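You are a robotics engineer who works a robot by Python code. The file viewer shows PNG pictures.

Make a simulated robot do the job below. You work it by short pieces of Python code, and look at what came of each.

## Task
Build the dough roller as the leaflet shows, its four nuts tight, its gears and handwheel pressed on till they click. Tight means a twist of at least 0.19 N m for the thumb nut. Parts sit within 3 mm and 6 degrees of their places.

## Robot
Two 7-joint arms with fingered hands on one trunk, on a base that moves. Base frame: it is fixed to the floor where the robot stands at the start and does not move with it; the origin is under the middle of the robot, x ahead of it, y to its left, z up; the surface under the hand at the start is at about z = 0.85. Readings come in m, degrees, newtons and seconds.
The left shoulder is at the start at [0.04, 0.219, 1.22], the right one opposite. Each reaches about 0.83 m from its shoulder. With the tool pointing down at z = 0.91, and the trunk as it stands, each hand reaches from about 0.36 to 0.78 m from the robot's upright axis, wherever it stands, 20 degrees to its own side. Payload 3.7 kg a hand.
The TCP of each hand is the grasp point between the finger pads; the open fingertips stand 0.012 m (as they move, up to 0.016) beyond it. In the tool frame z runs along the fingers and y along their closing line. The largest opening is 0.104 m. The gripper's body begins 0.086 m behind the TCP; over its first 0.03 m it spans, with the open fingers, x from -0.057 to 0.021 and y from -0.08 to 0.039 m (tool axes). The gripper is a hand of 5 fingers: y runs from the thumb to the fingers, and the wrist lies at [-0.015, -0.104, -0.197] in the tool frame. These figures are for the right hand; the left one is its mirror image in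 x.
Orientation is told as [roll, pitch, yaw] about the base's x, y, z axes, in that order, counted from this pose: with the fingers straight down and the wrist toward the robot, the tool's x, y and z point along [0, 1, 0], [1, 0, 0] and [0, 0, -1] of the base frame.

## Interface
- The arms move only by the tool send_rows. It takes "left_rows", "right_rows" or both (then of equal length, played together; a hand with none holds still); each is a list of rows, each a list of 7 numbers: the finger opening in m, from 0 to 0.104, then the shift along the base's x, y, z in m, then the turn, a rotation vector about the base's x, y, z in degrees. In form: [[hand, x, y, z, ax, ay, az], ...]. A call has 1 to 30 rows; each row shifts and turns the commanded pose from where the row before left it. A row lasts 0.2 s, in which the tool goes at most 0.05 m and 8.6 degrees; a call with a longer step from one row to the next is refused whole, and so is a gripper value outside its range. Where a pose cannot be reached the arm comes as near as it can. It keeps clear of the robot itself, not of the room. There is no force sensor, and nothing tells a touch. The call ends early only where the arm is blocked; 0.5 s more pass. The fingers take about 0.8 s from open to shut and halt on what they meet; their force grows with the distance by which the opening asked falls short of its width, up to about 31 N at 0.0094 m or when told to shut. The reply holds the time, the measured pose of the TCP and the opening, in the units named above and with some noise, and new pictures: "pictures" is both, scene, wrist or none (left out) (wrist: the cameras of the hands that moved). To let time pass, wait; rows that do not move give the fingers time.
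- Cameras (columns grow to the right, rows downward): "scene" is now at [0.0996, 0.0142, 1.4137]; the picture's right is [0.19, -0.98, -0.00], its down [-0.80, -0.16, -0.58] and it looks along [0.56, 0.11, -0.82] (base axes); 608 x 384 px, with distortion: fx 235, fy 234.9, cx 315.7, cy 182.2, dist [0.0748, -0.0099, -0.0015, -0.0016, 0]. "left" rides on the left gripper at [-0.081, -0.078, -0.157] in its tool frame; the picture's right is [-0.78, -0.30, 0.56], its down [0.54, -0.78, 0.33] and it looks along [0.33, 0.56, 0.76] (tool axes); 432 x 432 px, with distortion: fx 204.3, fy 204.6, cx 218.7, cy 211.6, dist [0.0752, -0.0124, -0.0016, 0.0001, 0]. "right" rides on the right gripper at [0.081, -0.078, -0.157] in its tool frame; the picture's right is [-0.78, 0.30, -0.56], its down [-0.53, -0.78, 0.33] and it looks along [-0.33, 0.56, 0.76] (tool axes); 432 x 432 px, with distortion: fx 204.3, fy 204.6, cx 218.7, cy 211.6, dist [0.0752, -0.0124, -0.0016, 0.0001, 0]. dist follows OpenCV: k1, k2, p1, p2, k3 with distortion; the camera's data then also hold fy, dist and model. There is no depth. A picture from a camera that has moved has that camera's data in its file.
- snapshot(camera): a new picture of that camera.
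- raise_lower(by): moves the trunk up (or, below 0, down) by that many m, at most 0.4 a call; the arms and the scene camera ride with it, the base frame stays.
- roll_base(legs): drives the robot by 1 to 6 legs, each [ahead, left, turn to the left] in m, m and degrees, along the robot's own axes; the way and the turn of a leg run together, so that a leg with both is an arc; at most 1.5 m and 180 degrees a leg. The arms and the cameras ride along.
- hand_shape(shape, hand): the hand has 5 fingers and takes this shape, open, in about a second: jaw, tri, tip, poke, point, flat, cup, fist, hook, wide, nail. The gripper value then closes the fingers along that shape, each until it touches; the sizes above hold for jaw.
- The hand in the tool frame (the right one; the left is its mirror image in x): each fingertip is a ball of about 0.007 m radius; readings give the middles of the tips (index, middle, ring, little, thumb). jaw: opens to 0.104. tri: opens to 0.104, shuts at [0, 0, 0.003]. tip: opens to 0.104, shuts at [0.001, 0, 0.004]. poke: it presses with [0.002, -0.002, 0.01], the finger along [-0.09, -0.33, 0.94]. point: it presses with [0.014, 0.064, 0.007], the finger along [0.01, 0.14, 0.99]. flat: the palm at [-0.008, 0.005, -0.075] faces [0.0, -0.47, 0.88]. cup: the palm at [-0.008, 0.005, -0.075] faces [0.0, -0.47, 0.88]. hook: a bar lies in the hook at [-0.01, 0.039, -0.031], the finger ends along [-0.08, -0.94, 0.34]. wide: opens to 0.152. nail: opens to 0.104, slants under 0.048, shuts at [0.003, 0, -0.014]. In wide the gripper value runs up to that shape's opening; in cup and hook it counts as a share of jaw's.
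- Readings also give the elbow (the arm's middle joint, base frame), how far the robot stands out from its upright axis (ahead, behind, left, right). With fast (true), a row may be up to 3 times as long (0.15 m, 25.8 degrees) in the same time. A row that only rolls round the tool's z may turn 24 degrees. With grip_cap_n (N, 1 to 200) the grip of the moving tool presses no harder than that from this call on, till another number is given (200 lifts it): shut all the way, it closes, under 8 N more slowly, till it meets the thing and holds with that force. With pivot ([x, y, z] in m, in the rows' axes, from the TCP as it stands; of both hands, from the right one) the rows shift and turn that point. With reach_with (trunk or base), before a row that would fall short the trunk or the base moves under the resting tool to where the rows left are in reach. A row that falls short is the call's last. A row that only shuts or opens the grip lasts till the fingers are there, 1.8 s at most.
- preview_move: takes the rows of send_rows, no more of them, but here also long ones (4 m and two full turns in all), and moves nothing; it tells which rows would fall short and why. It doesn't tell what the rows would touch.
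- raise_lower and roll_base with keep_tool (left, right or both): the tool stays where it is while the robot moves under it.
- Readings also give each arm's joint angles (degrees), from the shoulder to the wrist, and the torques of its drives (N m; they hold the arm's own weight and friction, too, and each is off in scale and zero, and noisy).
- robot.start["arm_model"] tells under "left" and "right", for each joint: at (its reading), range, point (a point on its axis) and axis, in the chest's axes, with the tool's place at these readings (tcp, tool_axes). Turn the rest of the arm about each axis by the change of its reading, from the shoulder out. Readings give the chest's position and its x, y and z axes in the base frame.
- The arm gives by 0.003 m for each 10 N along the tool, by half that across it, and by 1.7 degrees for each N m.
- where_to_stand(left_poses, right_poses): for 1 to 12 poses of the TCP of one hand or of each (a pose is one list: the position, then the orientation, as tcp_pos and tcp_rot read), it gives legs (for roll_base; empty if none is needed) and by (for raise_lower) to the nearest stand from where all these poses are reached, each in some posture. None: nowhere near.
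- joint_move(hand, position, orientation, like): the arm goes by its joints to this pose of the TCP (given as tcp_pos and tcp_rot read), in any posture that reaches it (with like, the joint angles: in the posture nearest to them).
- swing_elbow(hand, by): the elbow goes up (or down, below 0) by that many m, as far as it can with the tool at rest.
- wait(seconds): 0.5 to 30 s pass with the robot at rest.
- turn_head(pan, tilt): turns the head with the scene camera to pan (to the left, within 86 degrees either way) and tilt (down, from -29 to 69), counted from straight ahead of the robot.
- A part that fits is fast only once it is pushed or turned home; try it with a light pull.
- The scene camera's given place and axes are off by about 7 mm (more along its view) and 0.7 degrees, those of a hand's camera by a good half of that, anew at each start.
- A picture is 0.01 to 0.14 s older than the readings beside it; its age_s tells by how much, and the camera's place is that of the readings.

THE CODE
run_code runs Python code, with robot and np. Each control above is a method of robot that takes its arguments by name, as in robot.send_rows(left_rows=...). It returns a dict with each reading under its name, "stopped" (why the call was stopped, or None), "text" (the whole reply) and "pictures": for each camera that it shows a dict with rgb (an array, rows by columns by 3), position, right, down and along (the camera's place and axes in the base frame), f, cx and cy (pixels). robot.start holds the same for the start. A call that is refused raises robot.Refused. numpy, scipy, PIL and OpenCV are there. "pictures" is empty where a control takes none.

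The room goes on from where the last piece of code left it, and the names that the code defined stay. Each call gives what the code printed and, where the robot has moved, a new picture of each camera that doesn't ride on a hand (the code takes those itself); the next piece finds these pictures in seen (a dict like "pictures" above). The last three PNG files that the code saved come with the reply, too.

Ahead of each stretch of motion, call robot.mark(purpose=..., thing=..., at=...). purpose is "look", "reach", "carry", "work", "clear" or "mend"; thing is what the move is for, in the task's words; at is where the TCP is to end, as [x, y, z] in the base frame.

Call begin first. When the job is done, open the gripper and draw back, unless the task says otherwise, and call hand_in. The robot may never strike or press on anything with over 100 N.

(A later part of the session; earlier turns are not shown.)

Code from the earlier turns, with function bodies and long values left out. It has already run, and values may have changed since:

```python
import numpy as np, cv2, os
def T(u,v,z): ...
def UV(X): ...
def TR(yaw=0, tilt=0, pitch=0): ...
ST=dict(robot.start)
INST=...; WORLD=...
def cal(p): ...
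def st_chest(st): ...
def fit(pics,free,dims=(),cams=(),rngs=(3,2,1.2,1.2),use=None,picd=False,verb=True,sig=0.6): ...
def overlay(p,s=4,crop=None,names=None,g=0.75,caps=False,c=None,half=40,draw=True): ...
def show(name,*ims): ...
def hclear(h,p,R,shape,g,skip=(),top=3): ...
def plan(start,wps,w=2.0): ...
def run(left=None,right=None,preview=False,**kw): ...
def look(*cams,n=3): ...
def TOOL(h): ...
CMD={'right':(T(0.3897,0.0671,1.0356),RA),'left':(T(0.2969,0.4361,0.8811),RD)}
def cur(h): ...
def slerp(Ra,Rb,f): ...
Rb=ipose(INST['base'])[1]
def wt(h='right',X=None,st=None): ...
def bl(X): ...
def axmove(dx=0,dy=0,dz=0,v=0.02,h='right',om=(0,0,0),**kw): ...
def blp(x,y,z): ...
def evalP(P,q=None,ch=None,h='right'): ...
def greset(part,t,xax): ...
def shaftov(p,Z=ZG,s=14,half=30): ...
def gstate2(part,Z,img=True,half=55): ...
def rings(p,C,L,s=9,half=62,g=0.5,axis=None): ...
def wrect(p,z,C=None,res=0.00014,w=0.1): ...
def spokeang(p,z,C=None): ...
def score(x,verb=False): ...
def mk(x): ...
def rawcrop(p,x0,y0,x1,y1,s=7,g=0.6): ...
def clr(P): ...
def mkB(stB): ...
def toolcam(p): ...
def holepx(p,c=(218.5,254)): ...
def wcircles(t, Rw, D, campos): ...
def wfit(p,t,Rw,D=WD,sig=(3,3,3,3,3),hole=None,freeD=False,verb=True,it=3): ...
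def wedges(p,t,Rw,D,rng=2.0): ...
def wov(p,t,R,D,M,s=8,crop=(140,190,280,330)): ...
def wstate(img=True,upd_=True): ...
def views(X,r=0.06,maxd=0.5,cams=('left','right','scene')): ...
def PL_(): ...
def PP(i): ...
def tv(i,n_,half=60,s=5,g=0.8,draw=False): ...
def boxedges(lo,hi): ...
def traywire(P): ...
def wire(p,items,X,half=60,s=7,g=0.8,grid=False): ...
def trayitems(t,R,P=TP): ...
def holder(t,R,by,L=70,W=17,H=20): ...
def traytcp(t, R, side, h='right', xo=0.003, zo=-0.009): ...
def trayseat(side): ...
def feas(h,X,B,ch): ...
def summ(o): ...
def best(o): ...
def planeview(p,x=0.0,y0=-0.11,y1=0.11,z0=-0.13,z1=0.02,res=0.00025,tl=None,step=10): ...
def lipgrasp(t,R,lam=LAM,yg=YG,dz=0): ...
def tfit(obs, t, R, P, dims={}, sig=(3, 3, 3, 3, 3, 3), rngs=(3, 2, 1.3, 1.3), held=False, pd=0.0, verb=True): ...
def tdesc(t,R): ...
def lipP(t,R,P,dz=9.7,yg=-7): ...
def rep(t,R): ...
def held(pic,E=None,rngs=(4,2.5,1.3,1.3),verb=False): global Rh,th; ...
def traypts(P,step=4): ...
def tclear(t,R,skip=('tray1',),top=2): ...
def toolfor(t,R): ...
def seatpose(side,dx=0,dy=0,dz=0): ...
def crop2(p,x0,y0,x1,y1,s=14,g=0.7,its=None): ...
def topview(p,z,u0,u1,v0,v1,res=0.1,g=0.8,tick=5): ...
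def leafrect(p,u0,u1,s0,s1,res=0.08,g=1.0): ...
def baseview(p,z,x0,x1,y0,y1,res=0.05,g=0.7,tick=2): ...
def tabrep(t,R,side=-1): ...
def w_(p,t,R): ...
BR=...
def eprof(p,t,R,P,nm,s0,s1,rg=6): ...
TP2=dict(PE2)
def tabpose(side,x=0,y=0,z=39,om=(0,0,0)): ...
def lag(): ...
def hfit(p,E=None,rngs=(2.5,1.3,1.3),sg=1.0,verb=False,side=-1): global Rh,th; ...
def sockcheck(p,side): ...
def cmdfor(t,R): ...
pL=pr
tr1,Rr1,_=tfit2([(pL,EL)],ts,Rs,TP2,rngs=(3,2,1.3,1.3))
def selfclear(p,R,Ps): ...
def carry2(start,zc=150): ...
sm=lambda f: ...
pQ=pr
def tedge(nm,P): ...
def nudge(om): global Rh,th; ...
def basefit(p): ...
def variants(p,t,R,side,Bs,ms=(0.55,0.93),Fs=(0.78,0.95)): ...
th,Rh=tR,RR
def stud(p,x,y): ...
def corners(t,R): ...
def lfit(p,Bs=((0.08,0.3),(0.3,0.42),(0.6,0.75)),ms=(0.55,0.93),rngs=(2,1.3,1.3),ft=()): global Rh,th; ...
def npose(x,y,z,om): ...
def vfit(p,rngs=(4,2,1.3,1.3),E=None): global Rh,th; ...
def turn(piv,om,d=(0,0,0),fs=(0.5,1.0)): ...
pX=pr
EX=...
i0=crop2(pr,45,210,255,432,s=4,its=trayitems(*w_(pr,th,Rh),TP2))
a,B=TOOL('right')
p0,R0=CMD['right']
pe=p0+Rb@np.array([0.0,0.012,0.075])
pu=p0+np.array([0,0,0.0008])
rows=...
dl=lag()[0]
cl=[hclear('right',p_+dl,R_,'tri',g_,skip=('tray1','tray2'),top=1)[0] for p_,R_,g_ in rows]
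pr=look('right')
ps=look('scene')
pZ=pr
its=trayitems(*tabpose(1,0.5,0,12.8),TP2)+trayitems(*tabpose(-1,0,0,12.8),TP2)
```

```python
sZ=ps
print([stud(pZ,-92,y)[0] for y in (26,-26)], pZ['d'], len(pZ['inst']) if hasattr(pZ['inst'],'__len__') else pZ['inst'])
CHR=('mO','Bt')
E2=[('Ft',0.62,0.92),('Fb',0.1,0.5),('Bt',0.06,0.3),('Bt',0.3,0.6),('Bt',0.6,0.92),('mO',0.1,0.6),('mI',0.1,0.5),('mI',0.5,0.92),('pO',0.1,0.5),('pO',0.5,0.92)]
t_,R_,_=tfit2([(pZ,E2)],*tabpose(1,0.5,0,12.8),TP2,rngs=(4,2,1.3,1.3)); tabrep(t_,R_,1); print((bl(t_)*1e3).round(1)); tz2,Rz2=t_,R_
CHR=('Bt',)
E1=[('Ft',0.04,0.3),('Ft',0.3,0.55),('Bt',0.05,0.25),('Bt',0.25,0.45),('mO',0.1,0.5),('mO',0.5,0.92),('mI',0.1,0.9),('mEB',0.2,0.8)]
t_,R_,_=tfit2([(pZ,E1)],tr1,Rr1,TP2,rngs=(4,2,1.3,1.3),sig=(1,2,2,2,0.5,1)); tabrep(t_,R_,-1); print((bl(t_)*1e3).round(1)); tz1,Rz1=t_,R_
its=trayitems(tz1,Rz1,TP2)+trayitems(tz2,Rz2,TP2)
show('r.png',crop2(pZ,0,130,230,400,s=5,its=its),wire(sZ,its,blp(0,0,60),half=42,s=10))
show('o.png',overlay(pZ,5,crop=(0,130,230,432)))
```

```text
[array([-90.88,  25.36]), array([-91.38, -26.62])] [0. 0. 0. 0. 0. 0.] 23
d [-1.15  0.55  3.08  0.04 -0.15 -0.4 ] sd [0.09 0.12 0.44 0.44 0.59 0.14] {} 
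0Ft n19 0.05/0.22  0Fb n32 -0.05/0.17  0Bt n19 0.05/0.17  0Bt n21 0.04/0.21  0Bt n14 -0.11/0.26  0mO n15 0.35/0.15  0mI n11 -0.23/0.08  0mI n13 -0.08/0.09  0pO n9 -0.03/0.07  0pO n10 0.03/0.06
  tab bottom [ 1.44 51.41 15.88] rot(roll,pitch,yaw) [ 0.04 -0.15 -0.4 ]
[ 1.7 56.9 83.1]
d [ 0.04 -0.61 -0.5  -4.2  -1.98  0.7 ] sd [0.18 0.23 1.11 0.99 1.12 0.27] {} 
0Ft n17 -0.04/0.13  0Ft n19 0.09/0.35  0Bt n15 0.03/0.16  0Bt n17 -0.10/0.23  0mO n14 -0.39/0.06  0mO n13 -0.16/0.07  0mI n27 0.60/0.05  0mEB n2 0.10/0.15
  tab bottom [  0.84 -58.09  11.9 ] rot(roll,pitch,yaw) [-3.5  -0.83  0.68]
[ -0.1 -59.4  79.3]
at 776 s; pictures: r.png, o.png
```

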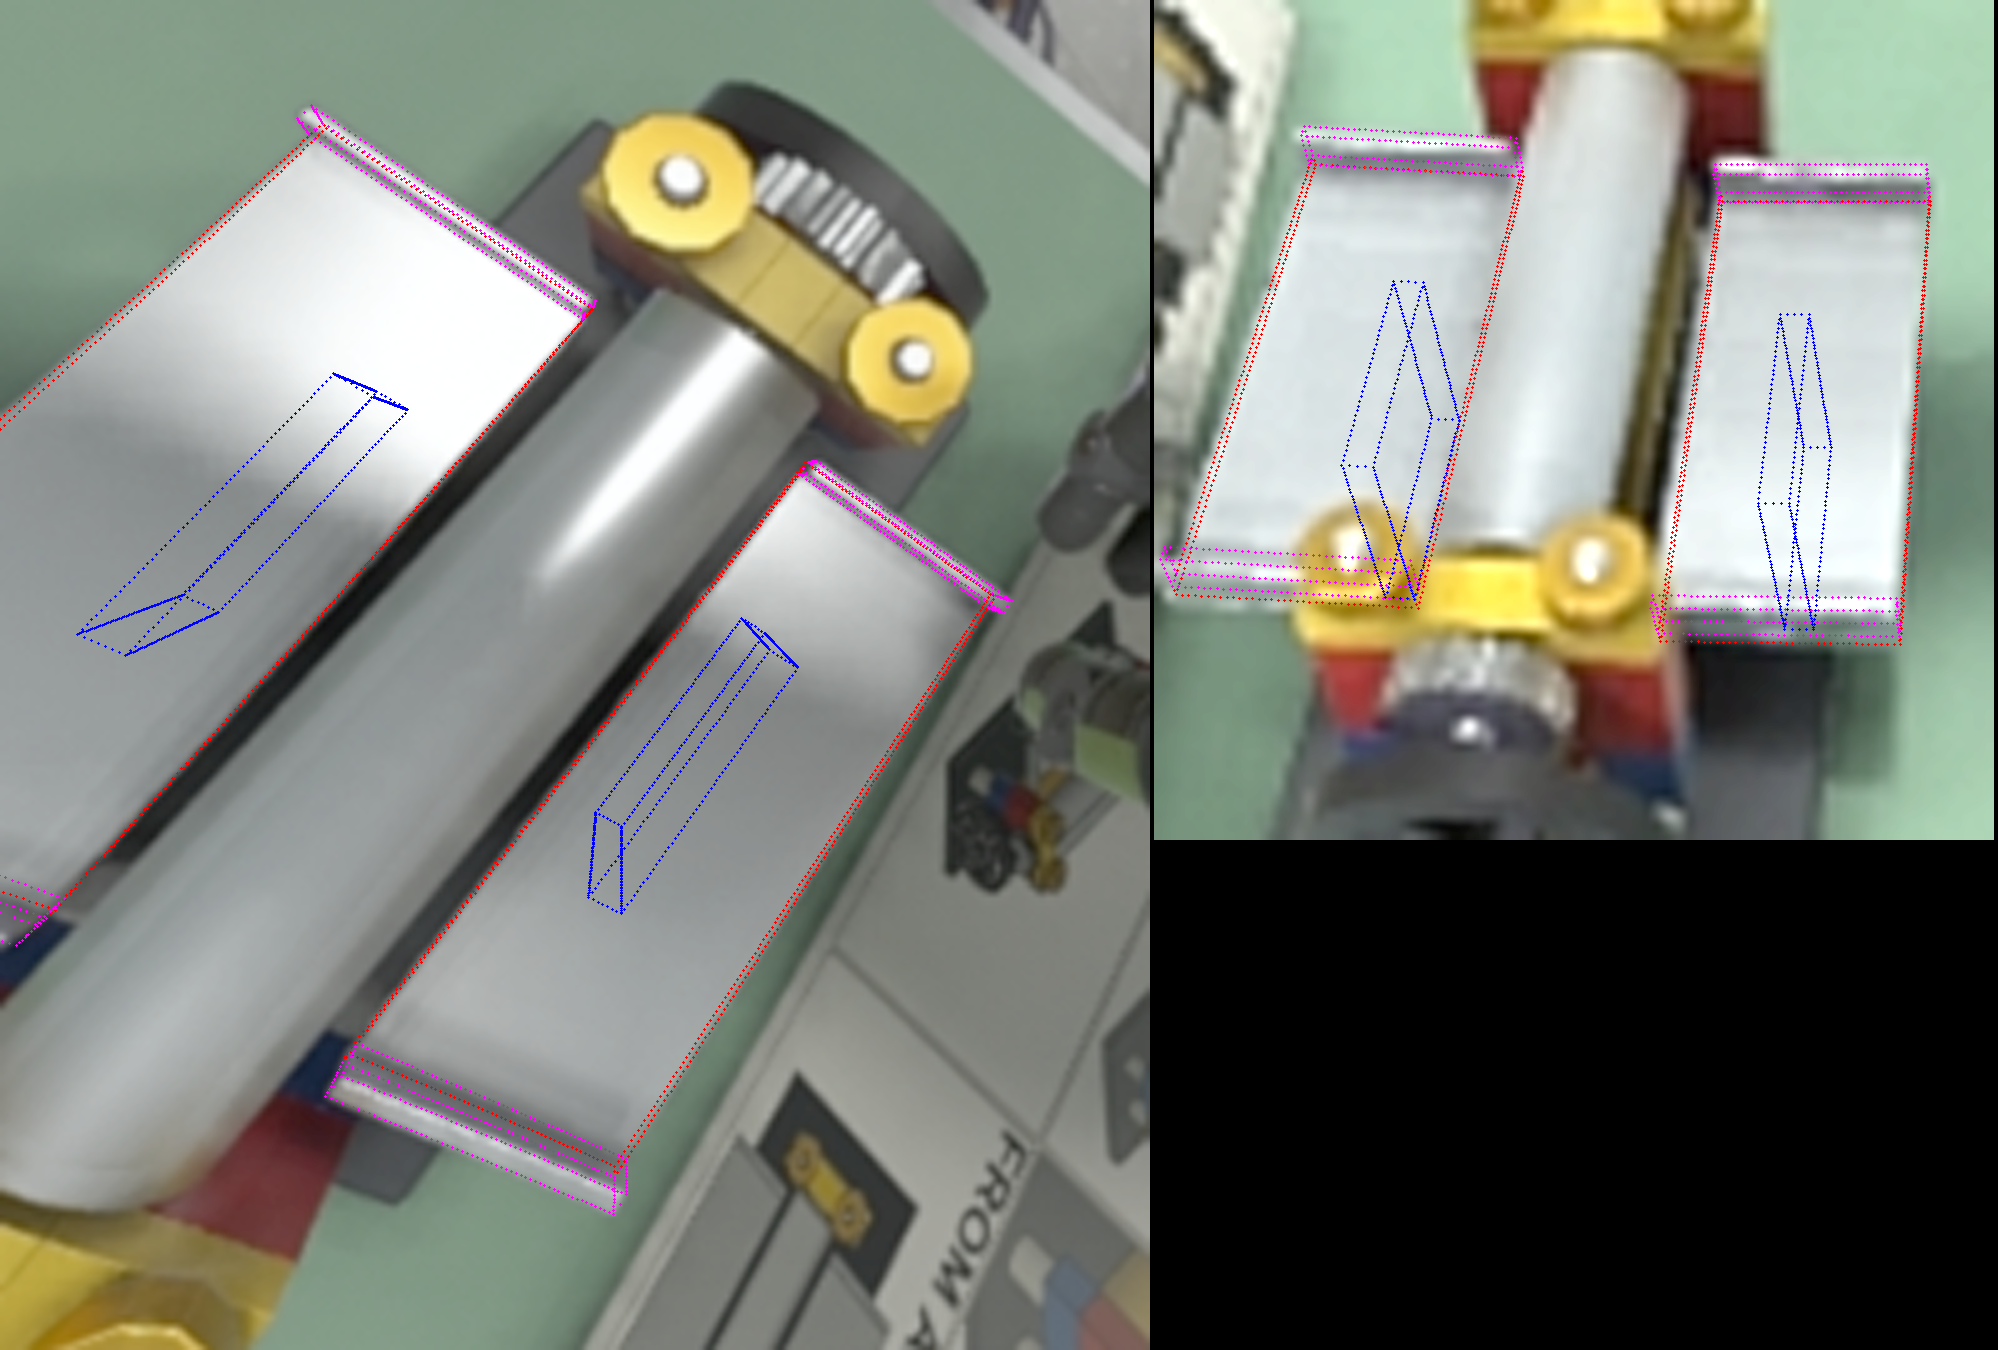

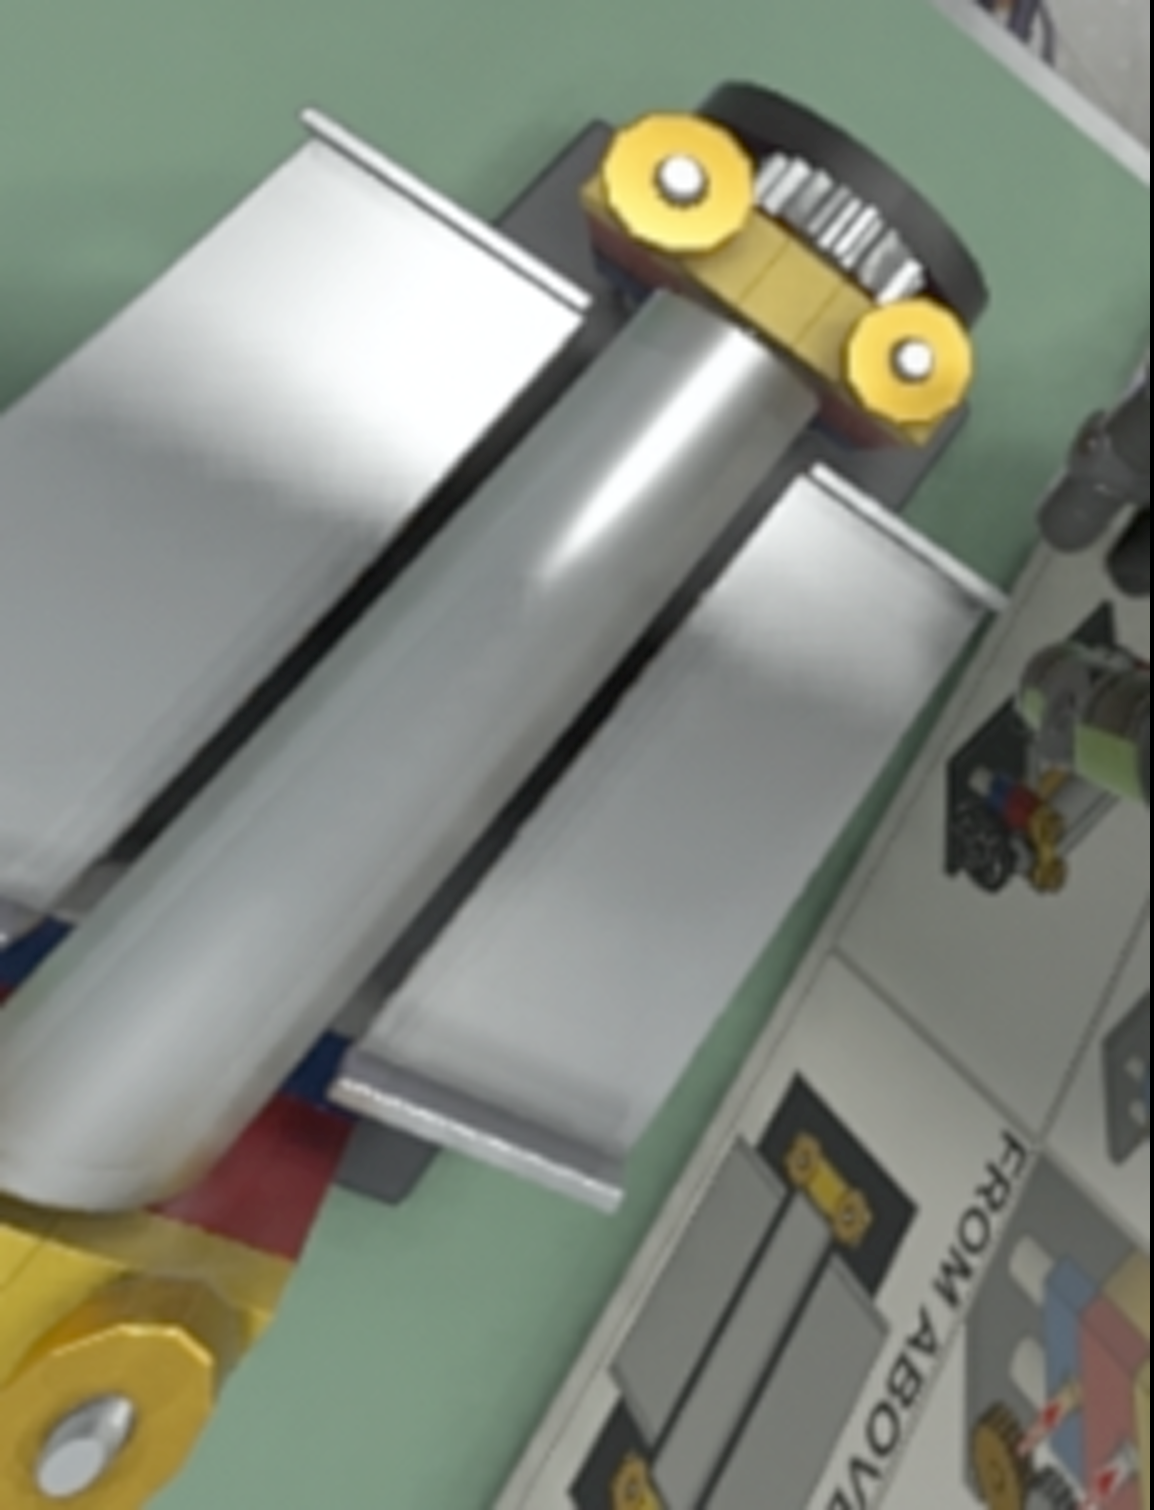

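```python
print(type(pZ['caps']),len(pZ['caps']),pZ['loose'])
caps0=pZ['caps']
try:
    print([ (np.round(UV(np.array(c_[0]))*1e3),c_[-1]) for c_ in caps0[:3]])
except Exception as e: print(e,caps0[0])
C=cal(pZ)['position']
def capd(c_):
    a,b,r=c_; a=np.array(a); b=np.array(b); s=np.clip((C-a)@(b-a)/max((b-a)@(b-a),1e-9),0,1); return np.linalg.norm(a+s*(b-a)-C)-r
try: print(sorted(round(capd(c_)*1e3) for c_ in caps0)[:5])
except Exception as e: print(e)
```

```text
<class 'list'> 40 [4 4 4 2 2 2]
[(array([ 444.,  367., 1274.]), 0.0085), (array([ 462.,  370., 1232.]), 0.0066), (array([ 444.,  387., 1274.]), 0.008)]
[-13, 2, 65, 82, 87]
at 776 s; pictures: none, as the robot has not moved
```

```python
pZ['caps']=[c_ for c_ in caps0 if capd(c_)>0.01]
use=[x for k,x in WORLD.items() if k not in('tray1','tray2','mat','base','gold','spA','spB','spC','spD','gearG') and not INST[x].get('hand')]
fit([pZ],[],use=use,picd=True,rngs=(3,2,1.2,1.2),verb=True); print(pZ['d'])
show('o.png',overlay(pZ,5,crop=(0,130,230,432),names=[x for k,x in WORLD.items() if k not in('tray1','tray2','mat')]))
CHR=('mO','Bt')
t_,R_,_=tfit2([(pZ,E2)],tz2,Rz2,TP2,rngs=(3,2,1.3,1.3)); tabrep(t_,R_,1); print((bl(t_)*1e3).round(1))
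print([stud(pZ,-92,y)[0] for y in (26,-26)],stud(pZ,92,26)[0])
```

```text
[ 0.0011 -0.0002 -0.0003  0.0007  0.0001 -0.0012]
d [ 0.79 -0.69  0.82  0.01 -0.1   0.09] sd [0.09 0.12 0.44 0.43 0.58 0.14] {} 
0Ft n19 0.05/0.21  0Fb n32 -0.05/0.17  0Bt n19 0.05/0.17  0Bt n21 0.04/0.20  0Bt n14 -0.10/0.26  0mO n15 0.34/0.13  0mI n11 -0.23/0.08  0mI n13 -0.08/0.10  0pO n9 -0.03/0.07  0pO n10 0.03/0.06
  tab bottom [ 0.56 52.09 16.71] rot(roll,pitch,yaw) [ 0.05 -0.25 -0.31]
[ 0.9 57.5 83.9]
[array([-91.8 ,  26.04]), array([-92.23, -26.15])] [92.36 25.09]
at 776 s; pictures: o.png
```

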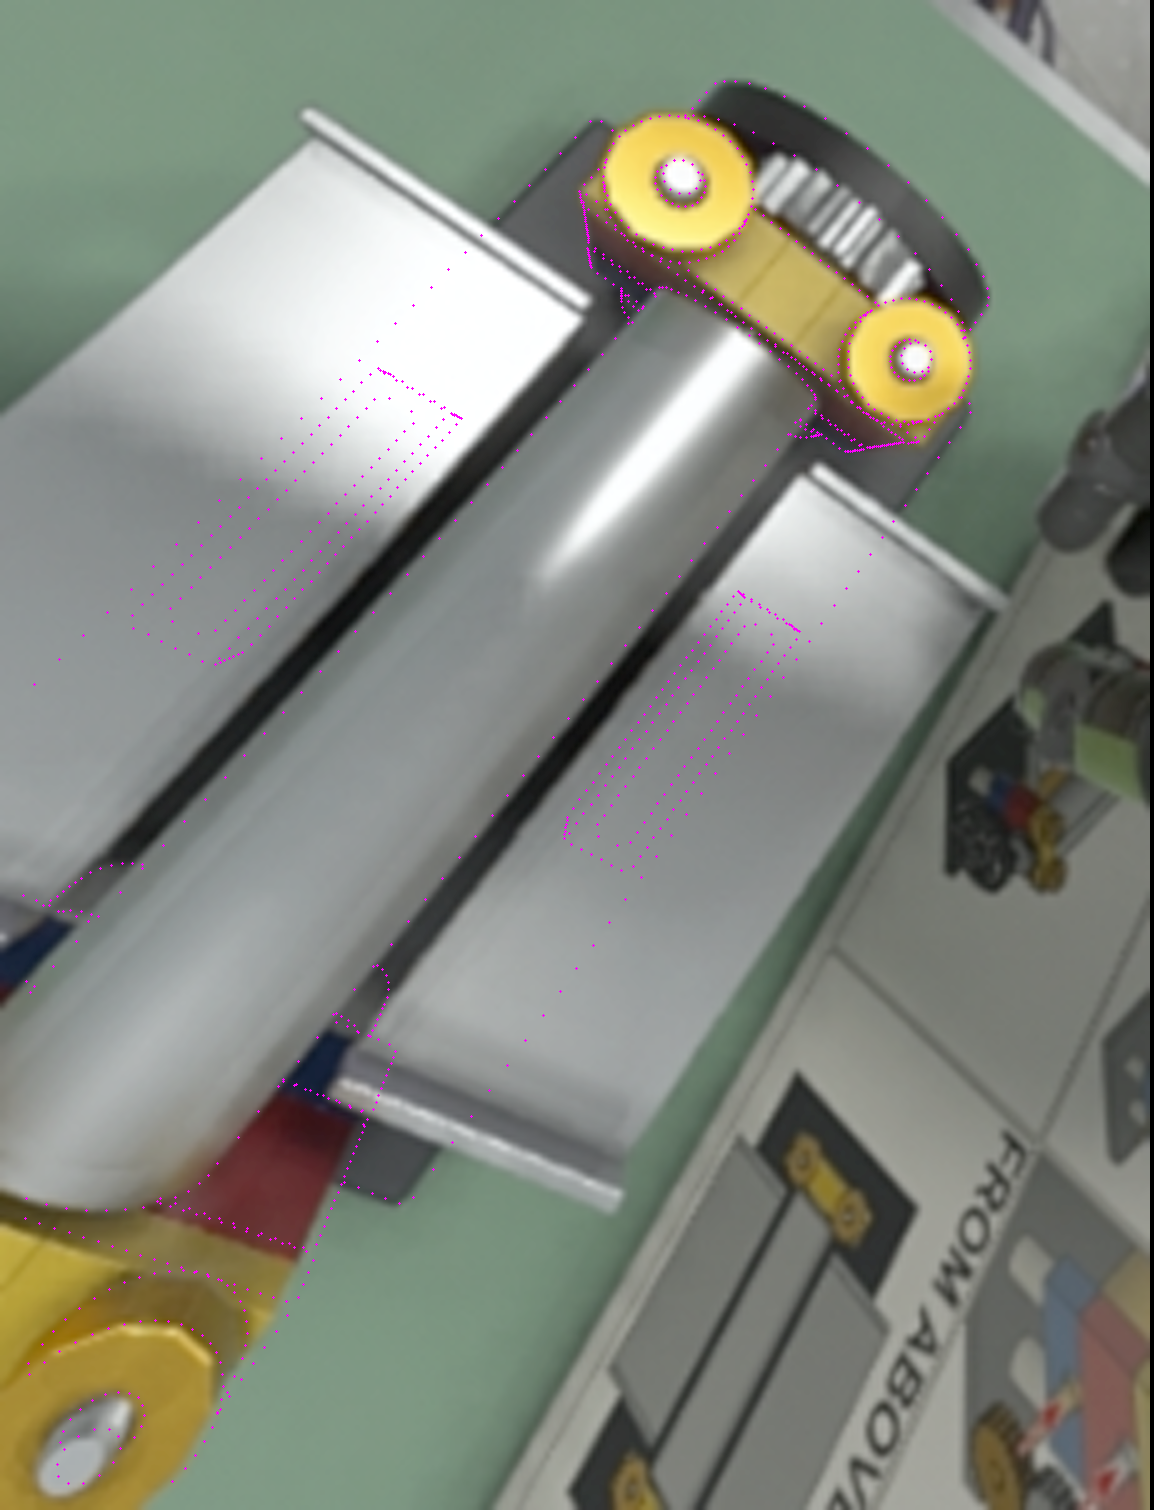

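```python
sZ=look('scene',n=6)
fit([sZ],[],use=use+['base'],picd=True,rngs=(2,1.2,1.2),verb=True)
def prof_x(p,z,x0,x1,y0,y1):
    im,r_,xs,ys=baseview(p,z,x0,x1,y0,y1,res=0.1); pf=r_.astype(float).mean(0); Y=pf.mean(1); Cc=pf@np.array([-.5,1,-.5])
    def pk(v,thr):
        g=v[10:]-v[:-10]; xx=xs[5:-5]; return [(float(round(xx[i],1)),float(round(g[i],1))) for i in range(1,len(g)-1) if abs(g[i])>thr and abs(g[i])==np.abs(g[max(0,i-15):i+15]).max()]
    return pk(Y,2.5),pk(Cc,1.0)
for nm,q_ in (('hand',pZ),('scene',sZ)):
    for ys_ in ((60,82),(-82,-60)):
        for xs_ in ((-90,-55),(50,85)):
            print(nm,ys_,xs_,prof_x(q_,91.0,*xs_,*ys_))
print(bl(cal(sZ)['position'])*1e3,bl(cal(pZ)['position'])*1e3)
show('a.png',np.hstack([baseview(q_,91.0,-95,95,-100,100,res=0.2,tick=10,g=1.0)[0] for q_ in (pZ,sZ)]))
```

```text
hand (60, 82) (-90, -55) ([(-70.6, 53.9), (-67.2, -42.6), (-61.8, 8.2)], [(-71.0, -3.3)])
hand (60, 82) (50, 85) ([(55.8, -5.6), (65.4, -15.1), (70.3, 71.0), (74.0, -25.4)], [(74.3, 8.5)])
hand (-82, -60) (-90, -55) ([(-71.4, 81.3), (-68.8, -93.6), (-67.0, 83.3), (-63.4, 5.3)], [(-72.3, -7.1)])
code4:10: RuntimeWarning: invalid value encountered in divide
  im=im.astype(float)/255; im=im/np.percentile(im,99); return (np.clip(im,0,1)**g*255).astype(np.uint8)
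code4:10: RuntimeWarning: invalid value encountered in cast
  im=im.astype(float)/255; im=im/np.percentile(im,99); return (np.clip(im,0,1)**g*255).astype(np.uint8)
hand (-82, -60) (50, 85) ([], [])
scene (60, 82) (-90, -55) ([(-79.3, 9.3), (-74.8, -2.7), (-70.7, 13.4), (-65.9, -7.9), (-61.4, 7.2)], [(-78.0, -1.1)])
scene (60, 82) (50, 85) ([(55.7, -6.1), (59.0, -7.0), (68.9, 14.7), (74.2, -5.3), (74.4, -5.3)], [(70.6, 1.9), (74.2, 2.4), (77.9, 1.7)])
scene (-82, -60) (-90, -55) ([(-80.5, 13.5), (-76.5, -6.4), (-71.5, 27.4), (-67.7, -14.7), (-62.6, 7.7)], [])
scene (-82, -60) (50, 85) ([(50.8, -3.4), (54.3, -5.3), (58.1, -8.3), (66.6, 18.3), (71.4, -5.4)], [(69.2, 2.0), (72.5, 2.3), (76.2, 1.7)])
[-363.9978 -115.2948  575.7895] [-42.136   -1.3008 339.8243]
at 776 s; pictures: a.png
```

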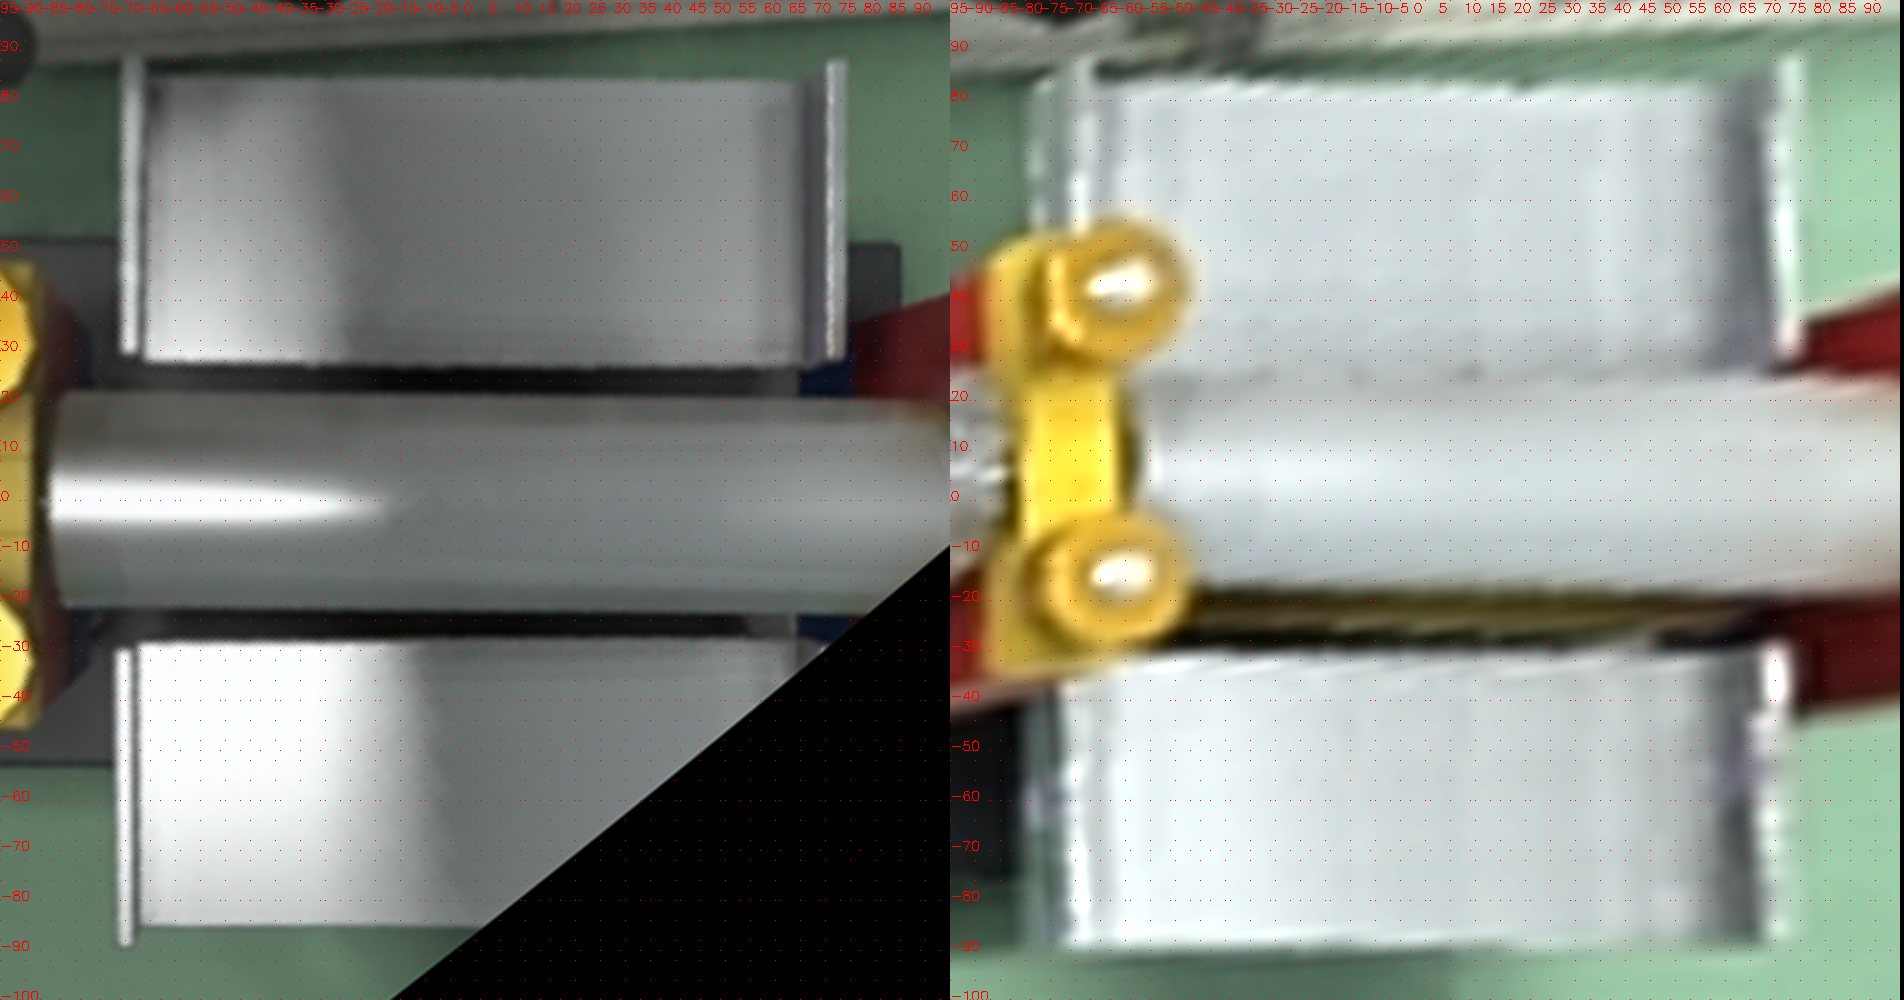

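```python
fit([pL],[],use=use,picd=True,rngs=(3,2,1.2,1.2),verb=False); print(pL['d'],bl(cal(pL)['position'])*1e3)
for xs_ in ((-85,-55),(55,85)): print('pL',prof_x(pL,91.0,*xs_,-82,-60))
for ys_ in ((35,50),(50,65),(65,82)):
    print('scene t2',ys_,prof_x(sZ,91.0,50,85,*ys_)[0]); print('scene t1',prof_x(sZ,91.0,50,85,-ys_[1],-ys_[0])[0])
for q_ in (pQ,):
    q_['caps']=[c_ for c_ in q_['caps'] if False]; fit([q_],[],use=use,picd=True,rngs=(3,2,1.2,1.2),verb=False); print(q_['d'],bl(cal(q_)['position'])*1e3)
    for xs_ in ((-85,-55),(55,85)): print('pQ t1',prof_x(q_,91.0,*xs_,-45,-32))
for xs_ in ((-85,-55),(55,85)): print('pZ t2',prof_x(pZ,91.0,*xs_,32,45))
show('a.png',np.hstack([baseview(q_,91.0,-95,95,-100,100,res=0.2,tick=10,g=1.0)[0] for q_ in (pL,pQ)]))
```

```text
[-0.0003 -0.0003 -0.0006  0.0004 -0.0002 -0.0014] [ 72.2552 -17.6698 304.9251]
pL ([(-69.0, -54.8), (-61.8, 24.1), (-59.2, 10.3)], [(-72.5, -8.6)])
pL ([(67.2, -41.1), (71.1, -90.0)], [(72.2, 2.9)])
scene t2 (35, 50) [(53.7, -4.5), (57.5, -6.2), (60.4, -5.0), (70.1, 20.6), (74.7, -13.0)]
scene t1 [(52.3, -5.5), (55.9, -7.6), (67.4, 20.2), (72.7, -24.4)]
scene t2 (50, 65) [(52.7, -3.5), (56.6, -6.4), (59.8, -7.0), (64.5, -3.0), (69.2, 23.4), (73.8, -13.3)]
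scene t1 [(53.2, -4.0), (57.6, -8.1), (66.1, 14.8), (70.9, -3.6)]
scene t2 (65, 82) [(55.3, -6.3), (59.0, -7.1), (68.9, 13.5), (75.3, -5.4), (75.4, -5.4)]
scene t1 [(50.8, -3.8), (54.5, -6.1), (58.1, -7.8), (66.8, 17.0), (71.5, -4.4), (74.9, -2.7)]
[ 0.0007 -0.0003 -0.0007  0.0011  0.0001 -0.0021] [-57.7553 -12.8959 350.1367]
pQ t1 ([(-71.9, 92.6), (-69.4, -55.5), (-67.6, 54.9)], [(-81.3, 1.7)])
pQ t1 ([(62.9, -25.4), (65.4, 10.9), (68.1, 68.4), (71.9, -65.6), (77.2, -3.8), (80.5, -4.2)], [(65.7, -2.0), (67.7, 2.1), (72.8, -2.5)])
pZ t2 ([(-70.7, 80.1), (-67.7, -69.5), (-65.7, 60.0), (-61.7, 5.8)], [(-79.9, 1.1)])
pZ t2 ([(56.0, -5.7), (65.5, -24.7), (70.3, 75.4), (74.0, -65.2)], [(70.3, 1.4), (74.6, -1.9), (82.4, -2.2)])
at 776 s; pictures: a.png
```

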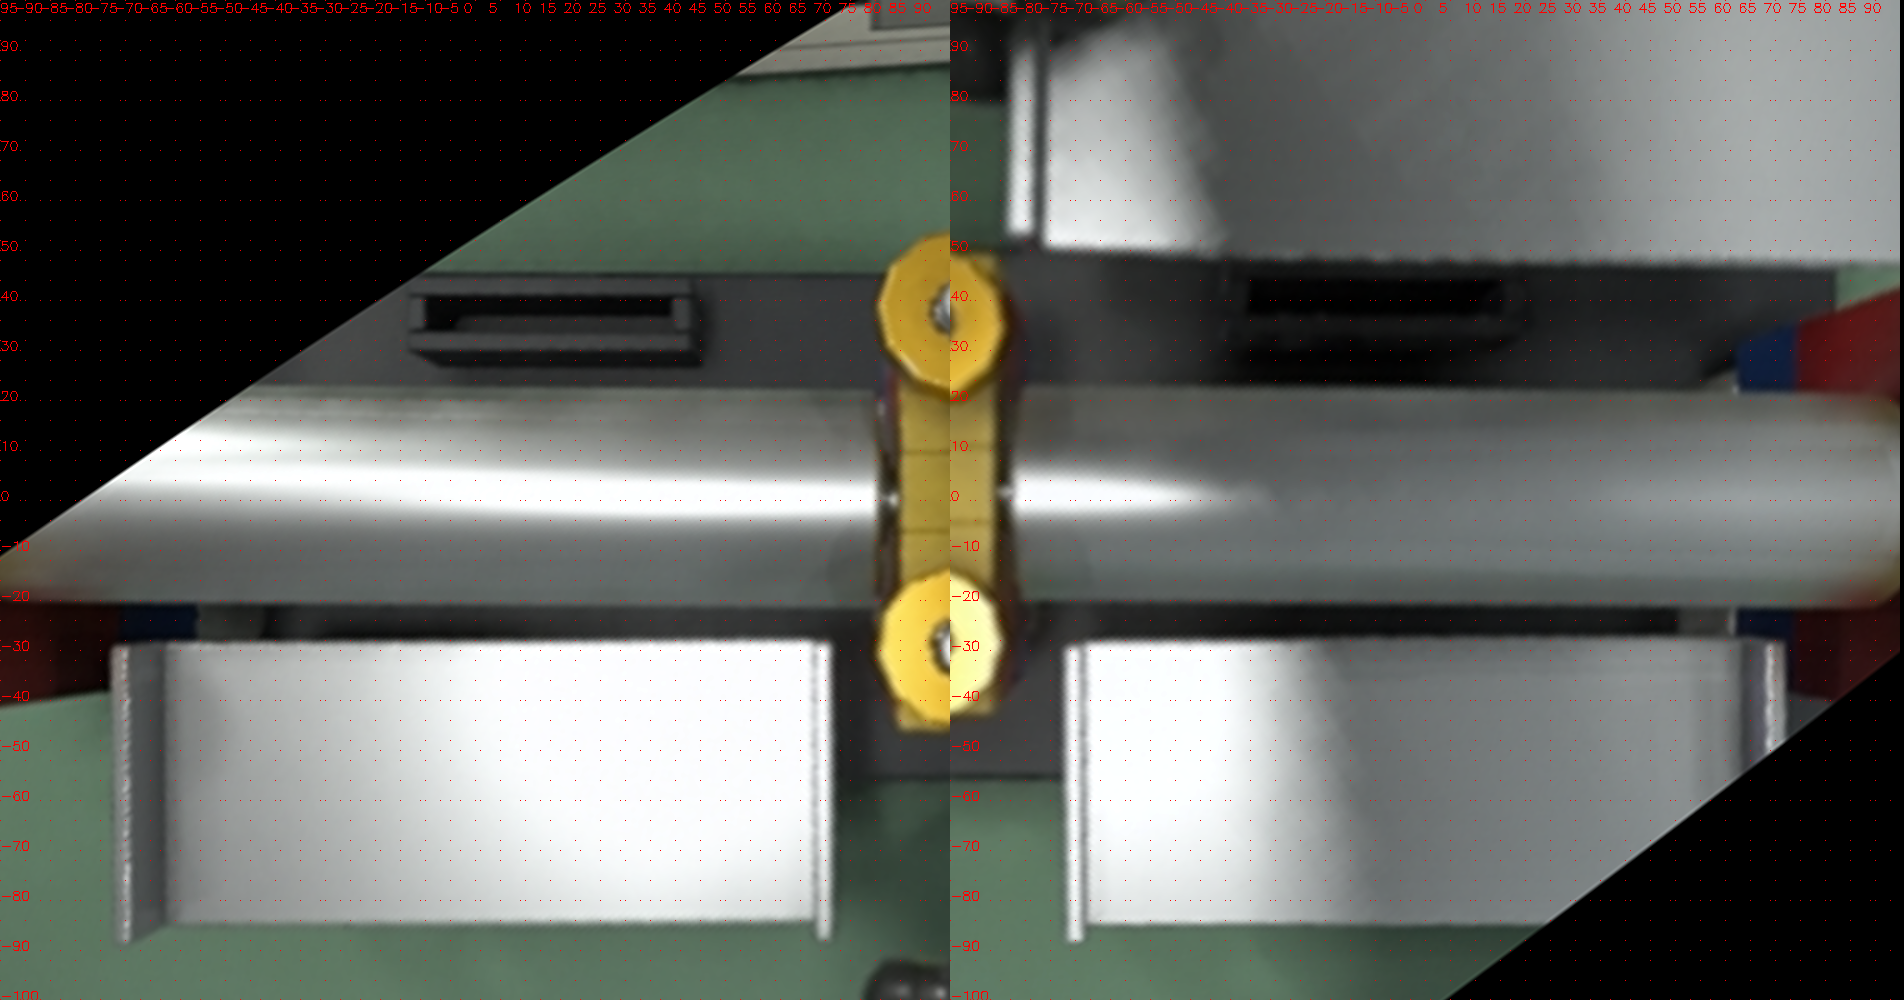

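```python
q0=np.array(ST['right_joint angles']); CH=st_chest(ST)
pe=T(0.40,-0.13,1.09); Re_=TR(100,0,-12)
p0,R0=CMD['right']
P=plan(cur('right'),[dict(p=T(0.41,0.13,1.075),R=slerp(R0,Re_,0.12),g=0.03,v=0.03),dict(p=pe,R=Re_,g=0.10,v=0.035)]); print(len(P),[round(float(x[2]),3) for x in P])
Q,mar,c,e,an=evalP(P); print(Q[-1].round(0),mar.round(0),(c*1e3).round(0),e,an)
cl=[hclear('right',p_,R_,'tri',max(g_,0.016),skip=('tray1','tray2'),top=1)[0] for p_,R_,g_ in P]; print(cl)
run(right=P,preview=True)
```

```text
14 [0.017, 0.022, 0.028, 0.035, 0.042, 0.049, 0.057, 0.064, 0.071, 0.078, 0.086, 0.093, 0.098, 0.1]
[ 99.  92. -82. 132. 113. -81. -29.] [71. 44. 59. 12. 51. 24. 89.] [182.   1. 259. 315. 200.] 3.023728175773467e-08 2.958356433202294e-06
[(25.0, 'nutC', 'ix2'), (31.9, 'nutC', 'ix2'), (46.3, 'base', 'ix2'), (55.7, 'base', 'mid2'), (59.3, 'base', 'mid2'), (58.5, 'base', 'mid2'), (59.7, 'base', 'mid2'), (66.9, 'base', 'mid2'), (77.5, 'nutA', 'mid2'), (91.3, 'nutA', 'mid2'), (107.9, 'nutA', 'mid2'), (126.5, 'nutA', 'mid2'), (141.3, 'nutA', 'mid2'), (146.4, 'nutA', 'mid2')]
14 rows: every row is in reach
at 776 s; pictures: scene
```

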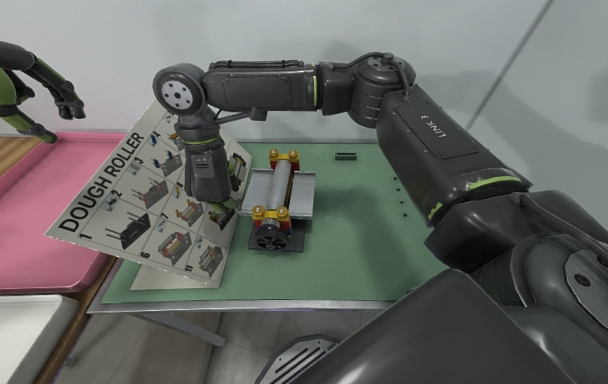

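```python
pe=T(0.49,-0.08,1.11); Re_=TR(122,0,-20)
P=plan(cur('right'),[dict(p=T(0.425,0.14,1.08),R=slerp(R0,Re_,0.12),g=0.03,v=0.03),dict(p=pe,R=Re_,g=0.10,v=0.035)]); print(len(P),[round(float(x[2]),3) for x in P])
Q,mar,c,e,an=evalP(P); print(Q[-1].round(0),mar.round(0),(c*1e3).round(0),e,an)
cl=[hclear('right',p_,R_,'tri',max(g_,0.016),skip=('tray1','tray2'),top=1)[0] for p_,R_,g_ in P]; print(cl)
assert c.min()>0.05 and mar.min()>10 and min(x[0] for x in cl)>20
robot.mark(purpose='clear',thing='dough roller',at=[float(x) for x in pe])
run(right=P); wt()
pr=look('right'); ps=look('scene')
show('r.png',overlay(pr,3,draw=False)); show('s.png',overlay(ps,3,draw=False))
```

```text
12 [0.017, 0.021, 0.027, 0.035, 0.044, 0.053, 0.063, 0.072, 0.082, 0.091, 0.098, 0.1]
[101.  68. -84. 108. 112. -92. -49.] [69. 43. 59. 36. 51. 22. 88.] [181.  91. 224. 315. 200.] 3.110422836628971e-08 3.304745823120801e-06
[(26.4, 'nutC', 'ix2'), (34.4, 'nutC', 'ix2'), (50.3, 'base', 'ix2'), (61.8, 'base', 'ix2'), (67.7, 'base', 'mid2'), (71.0, 'base', 'ix2'), (78.0, 'base', 'ix2'), (88.2, 'nutA', 'mid2'), (102.8, 'nutA', 'mid2'), (121.1, 'nutA', 'mid2'), (135.4, 'nutA', 'ix2'), (140.1, 'nutA', 'ix2')]
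right uvz [ 487.7  -78.5 1109.4] rpy [  0.3  20.  122.6] gap 0.0953 E [ 412. -361. 1252.] q [100.3, 67.3, -82.0, 108.7, 112.5, -93.9, -47.3] t 779.8
   off [-2.3  1.5 -0.6] [-0.2  0.2  0.5]
   F tool [0.1 1.2 1.2] Mz -0.025
at 780 s; pictures: scene, r.png, s.png
```

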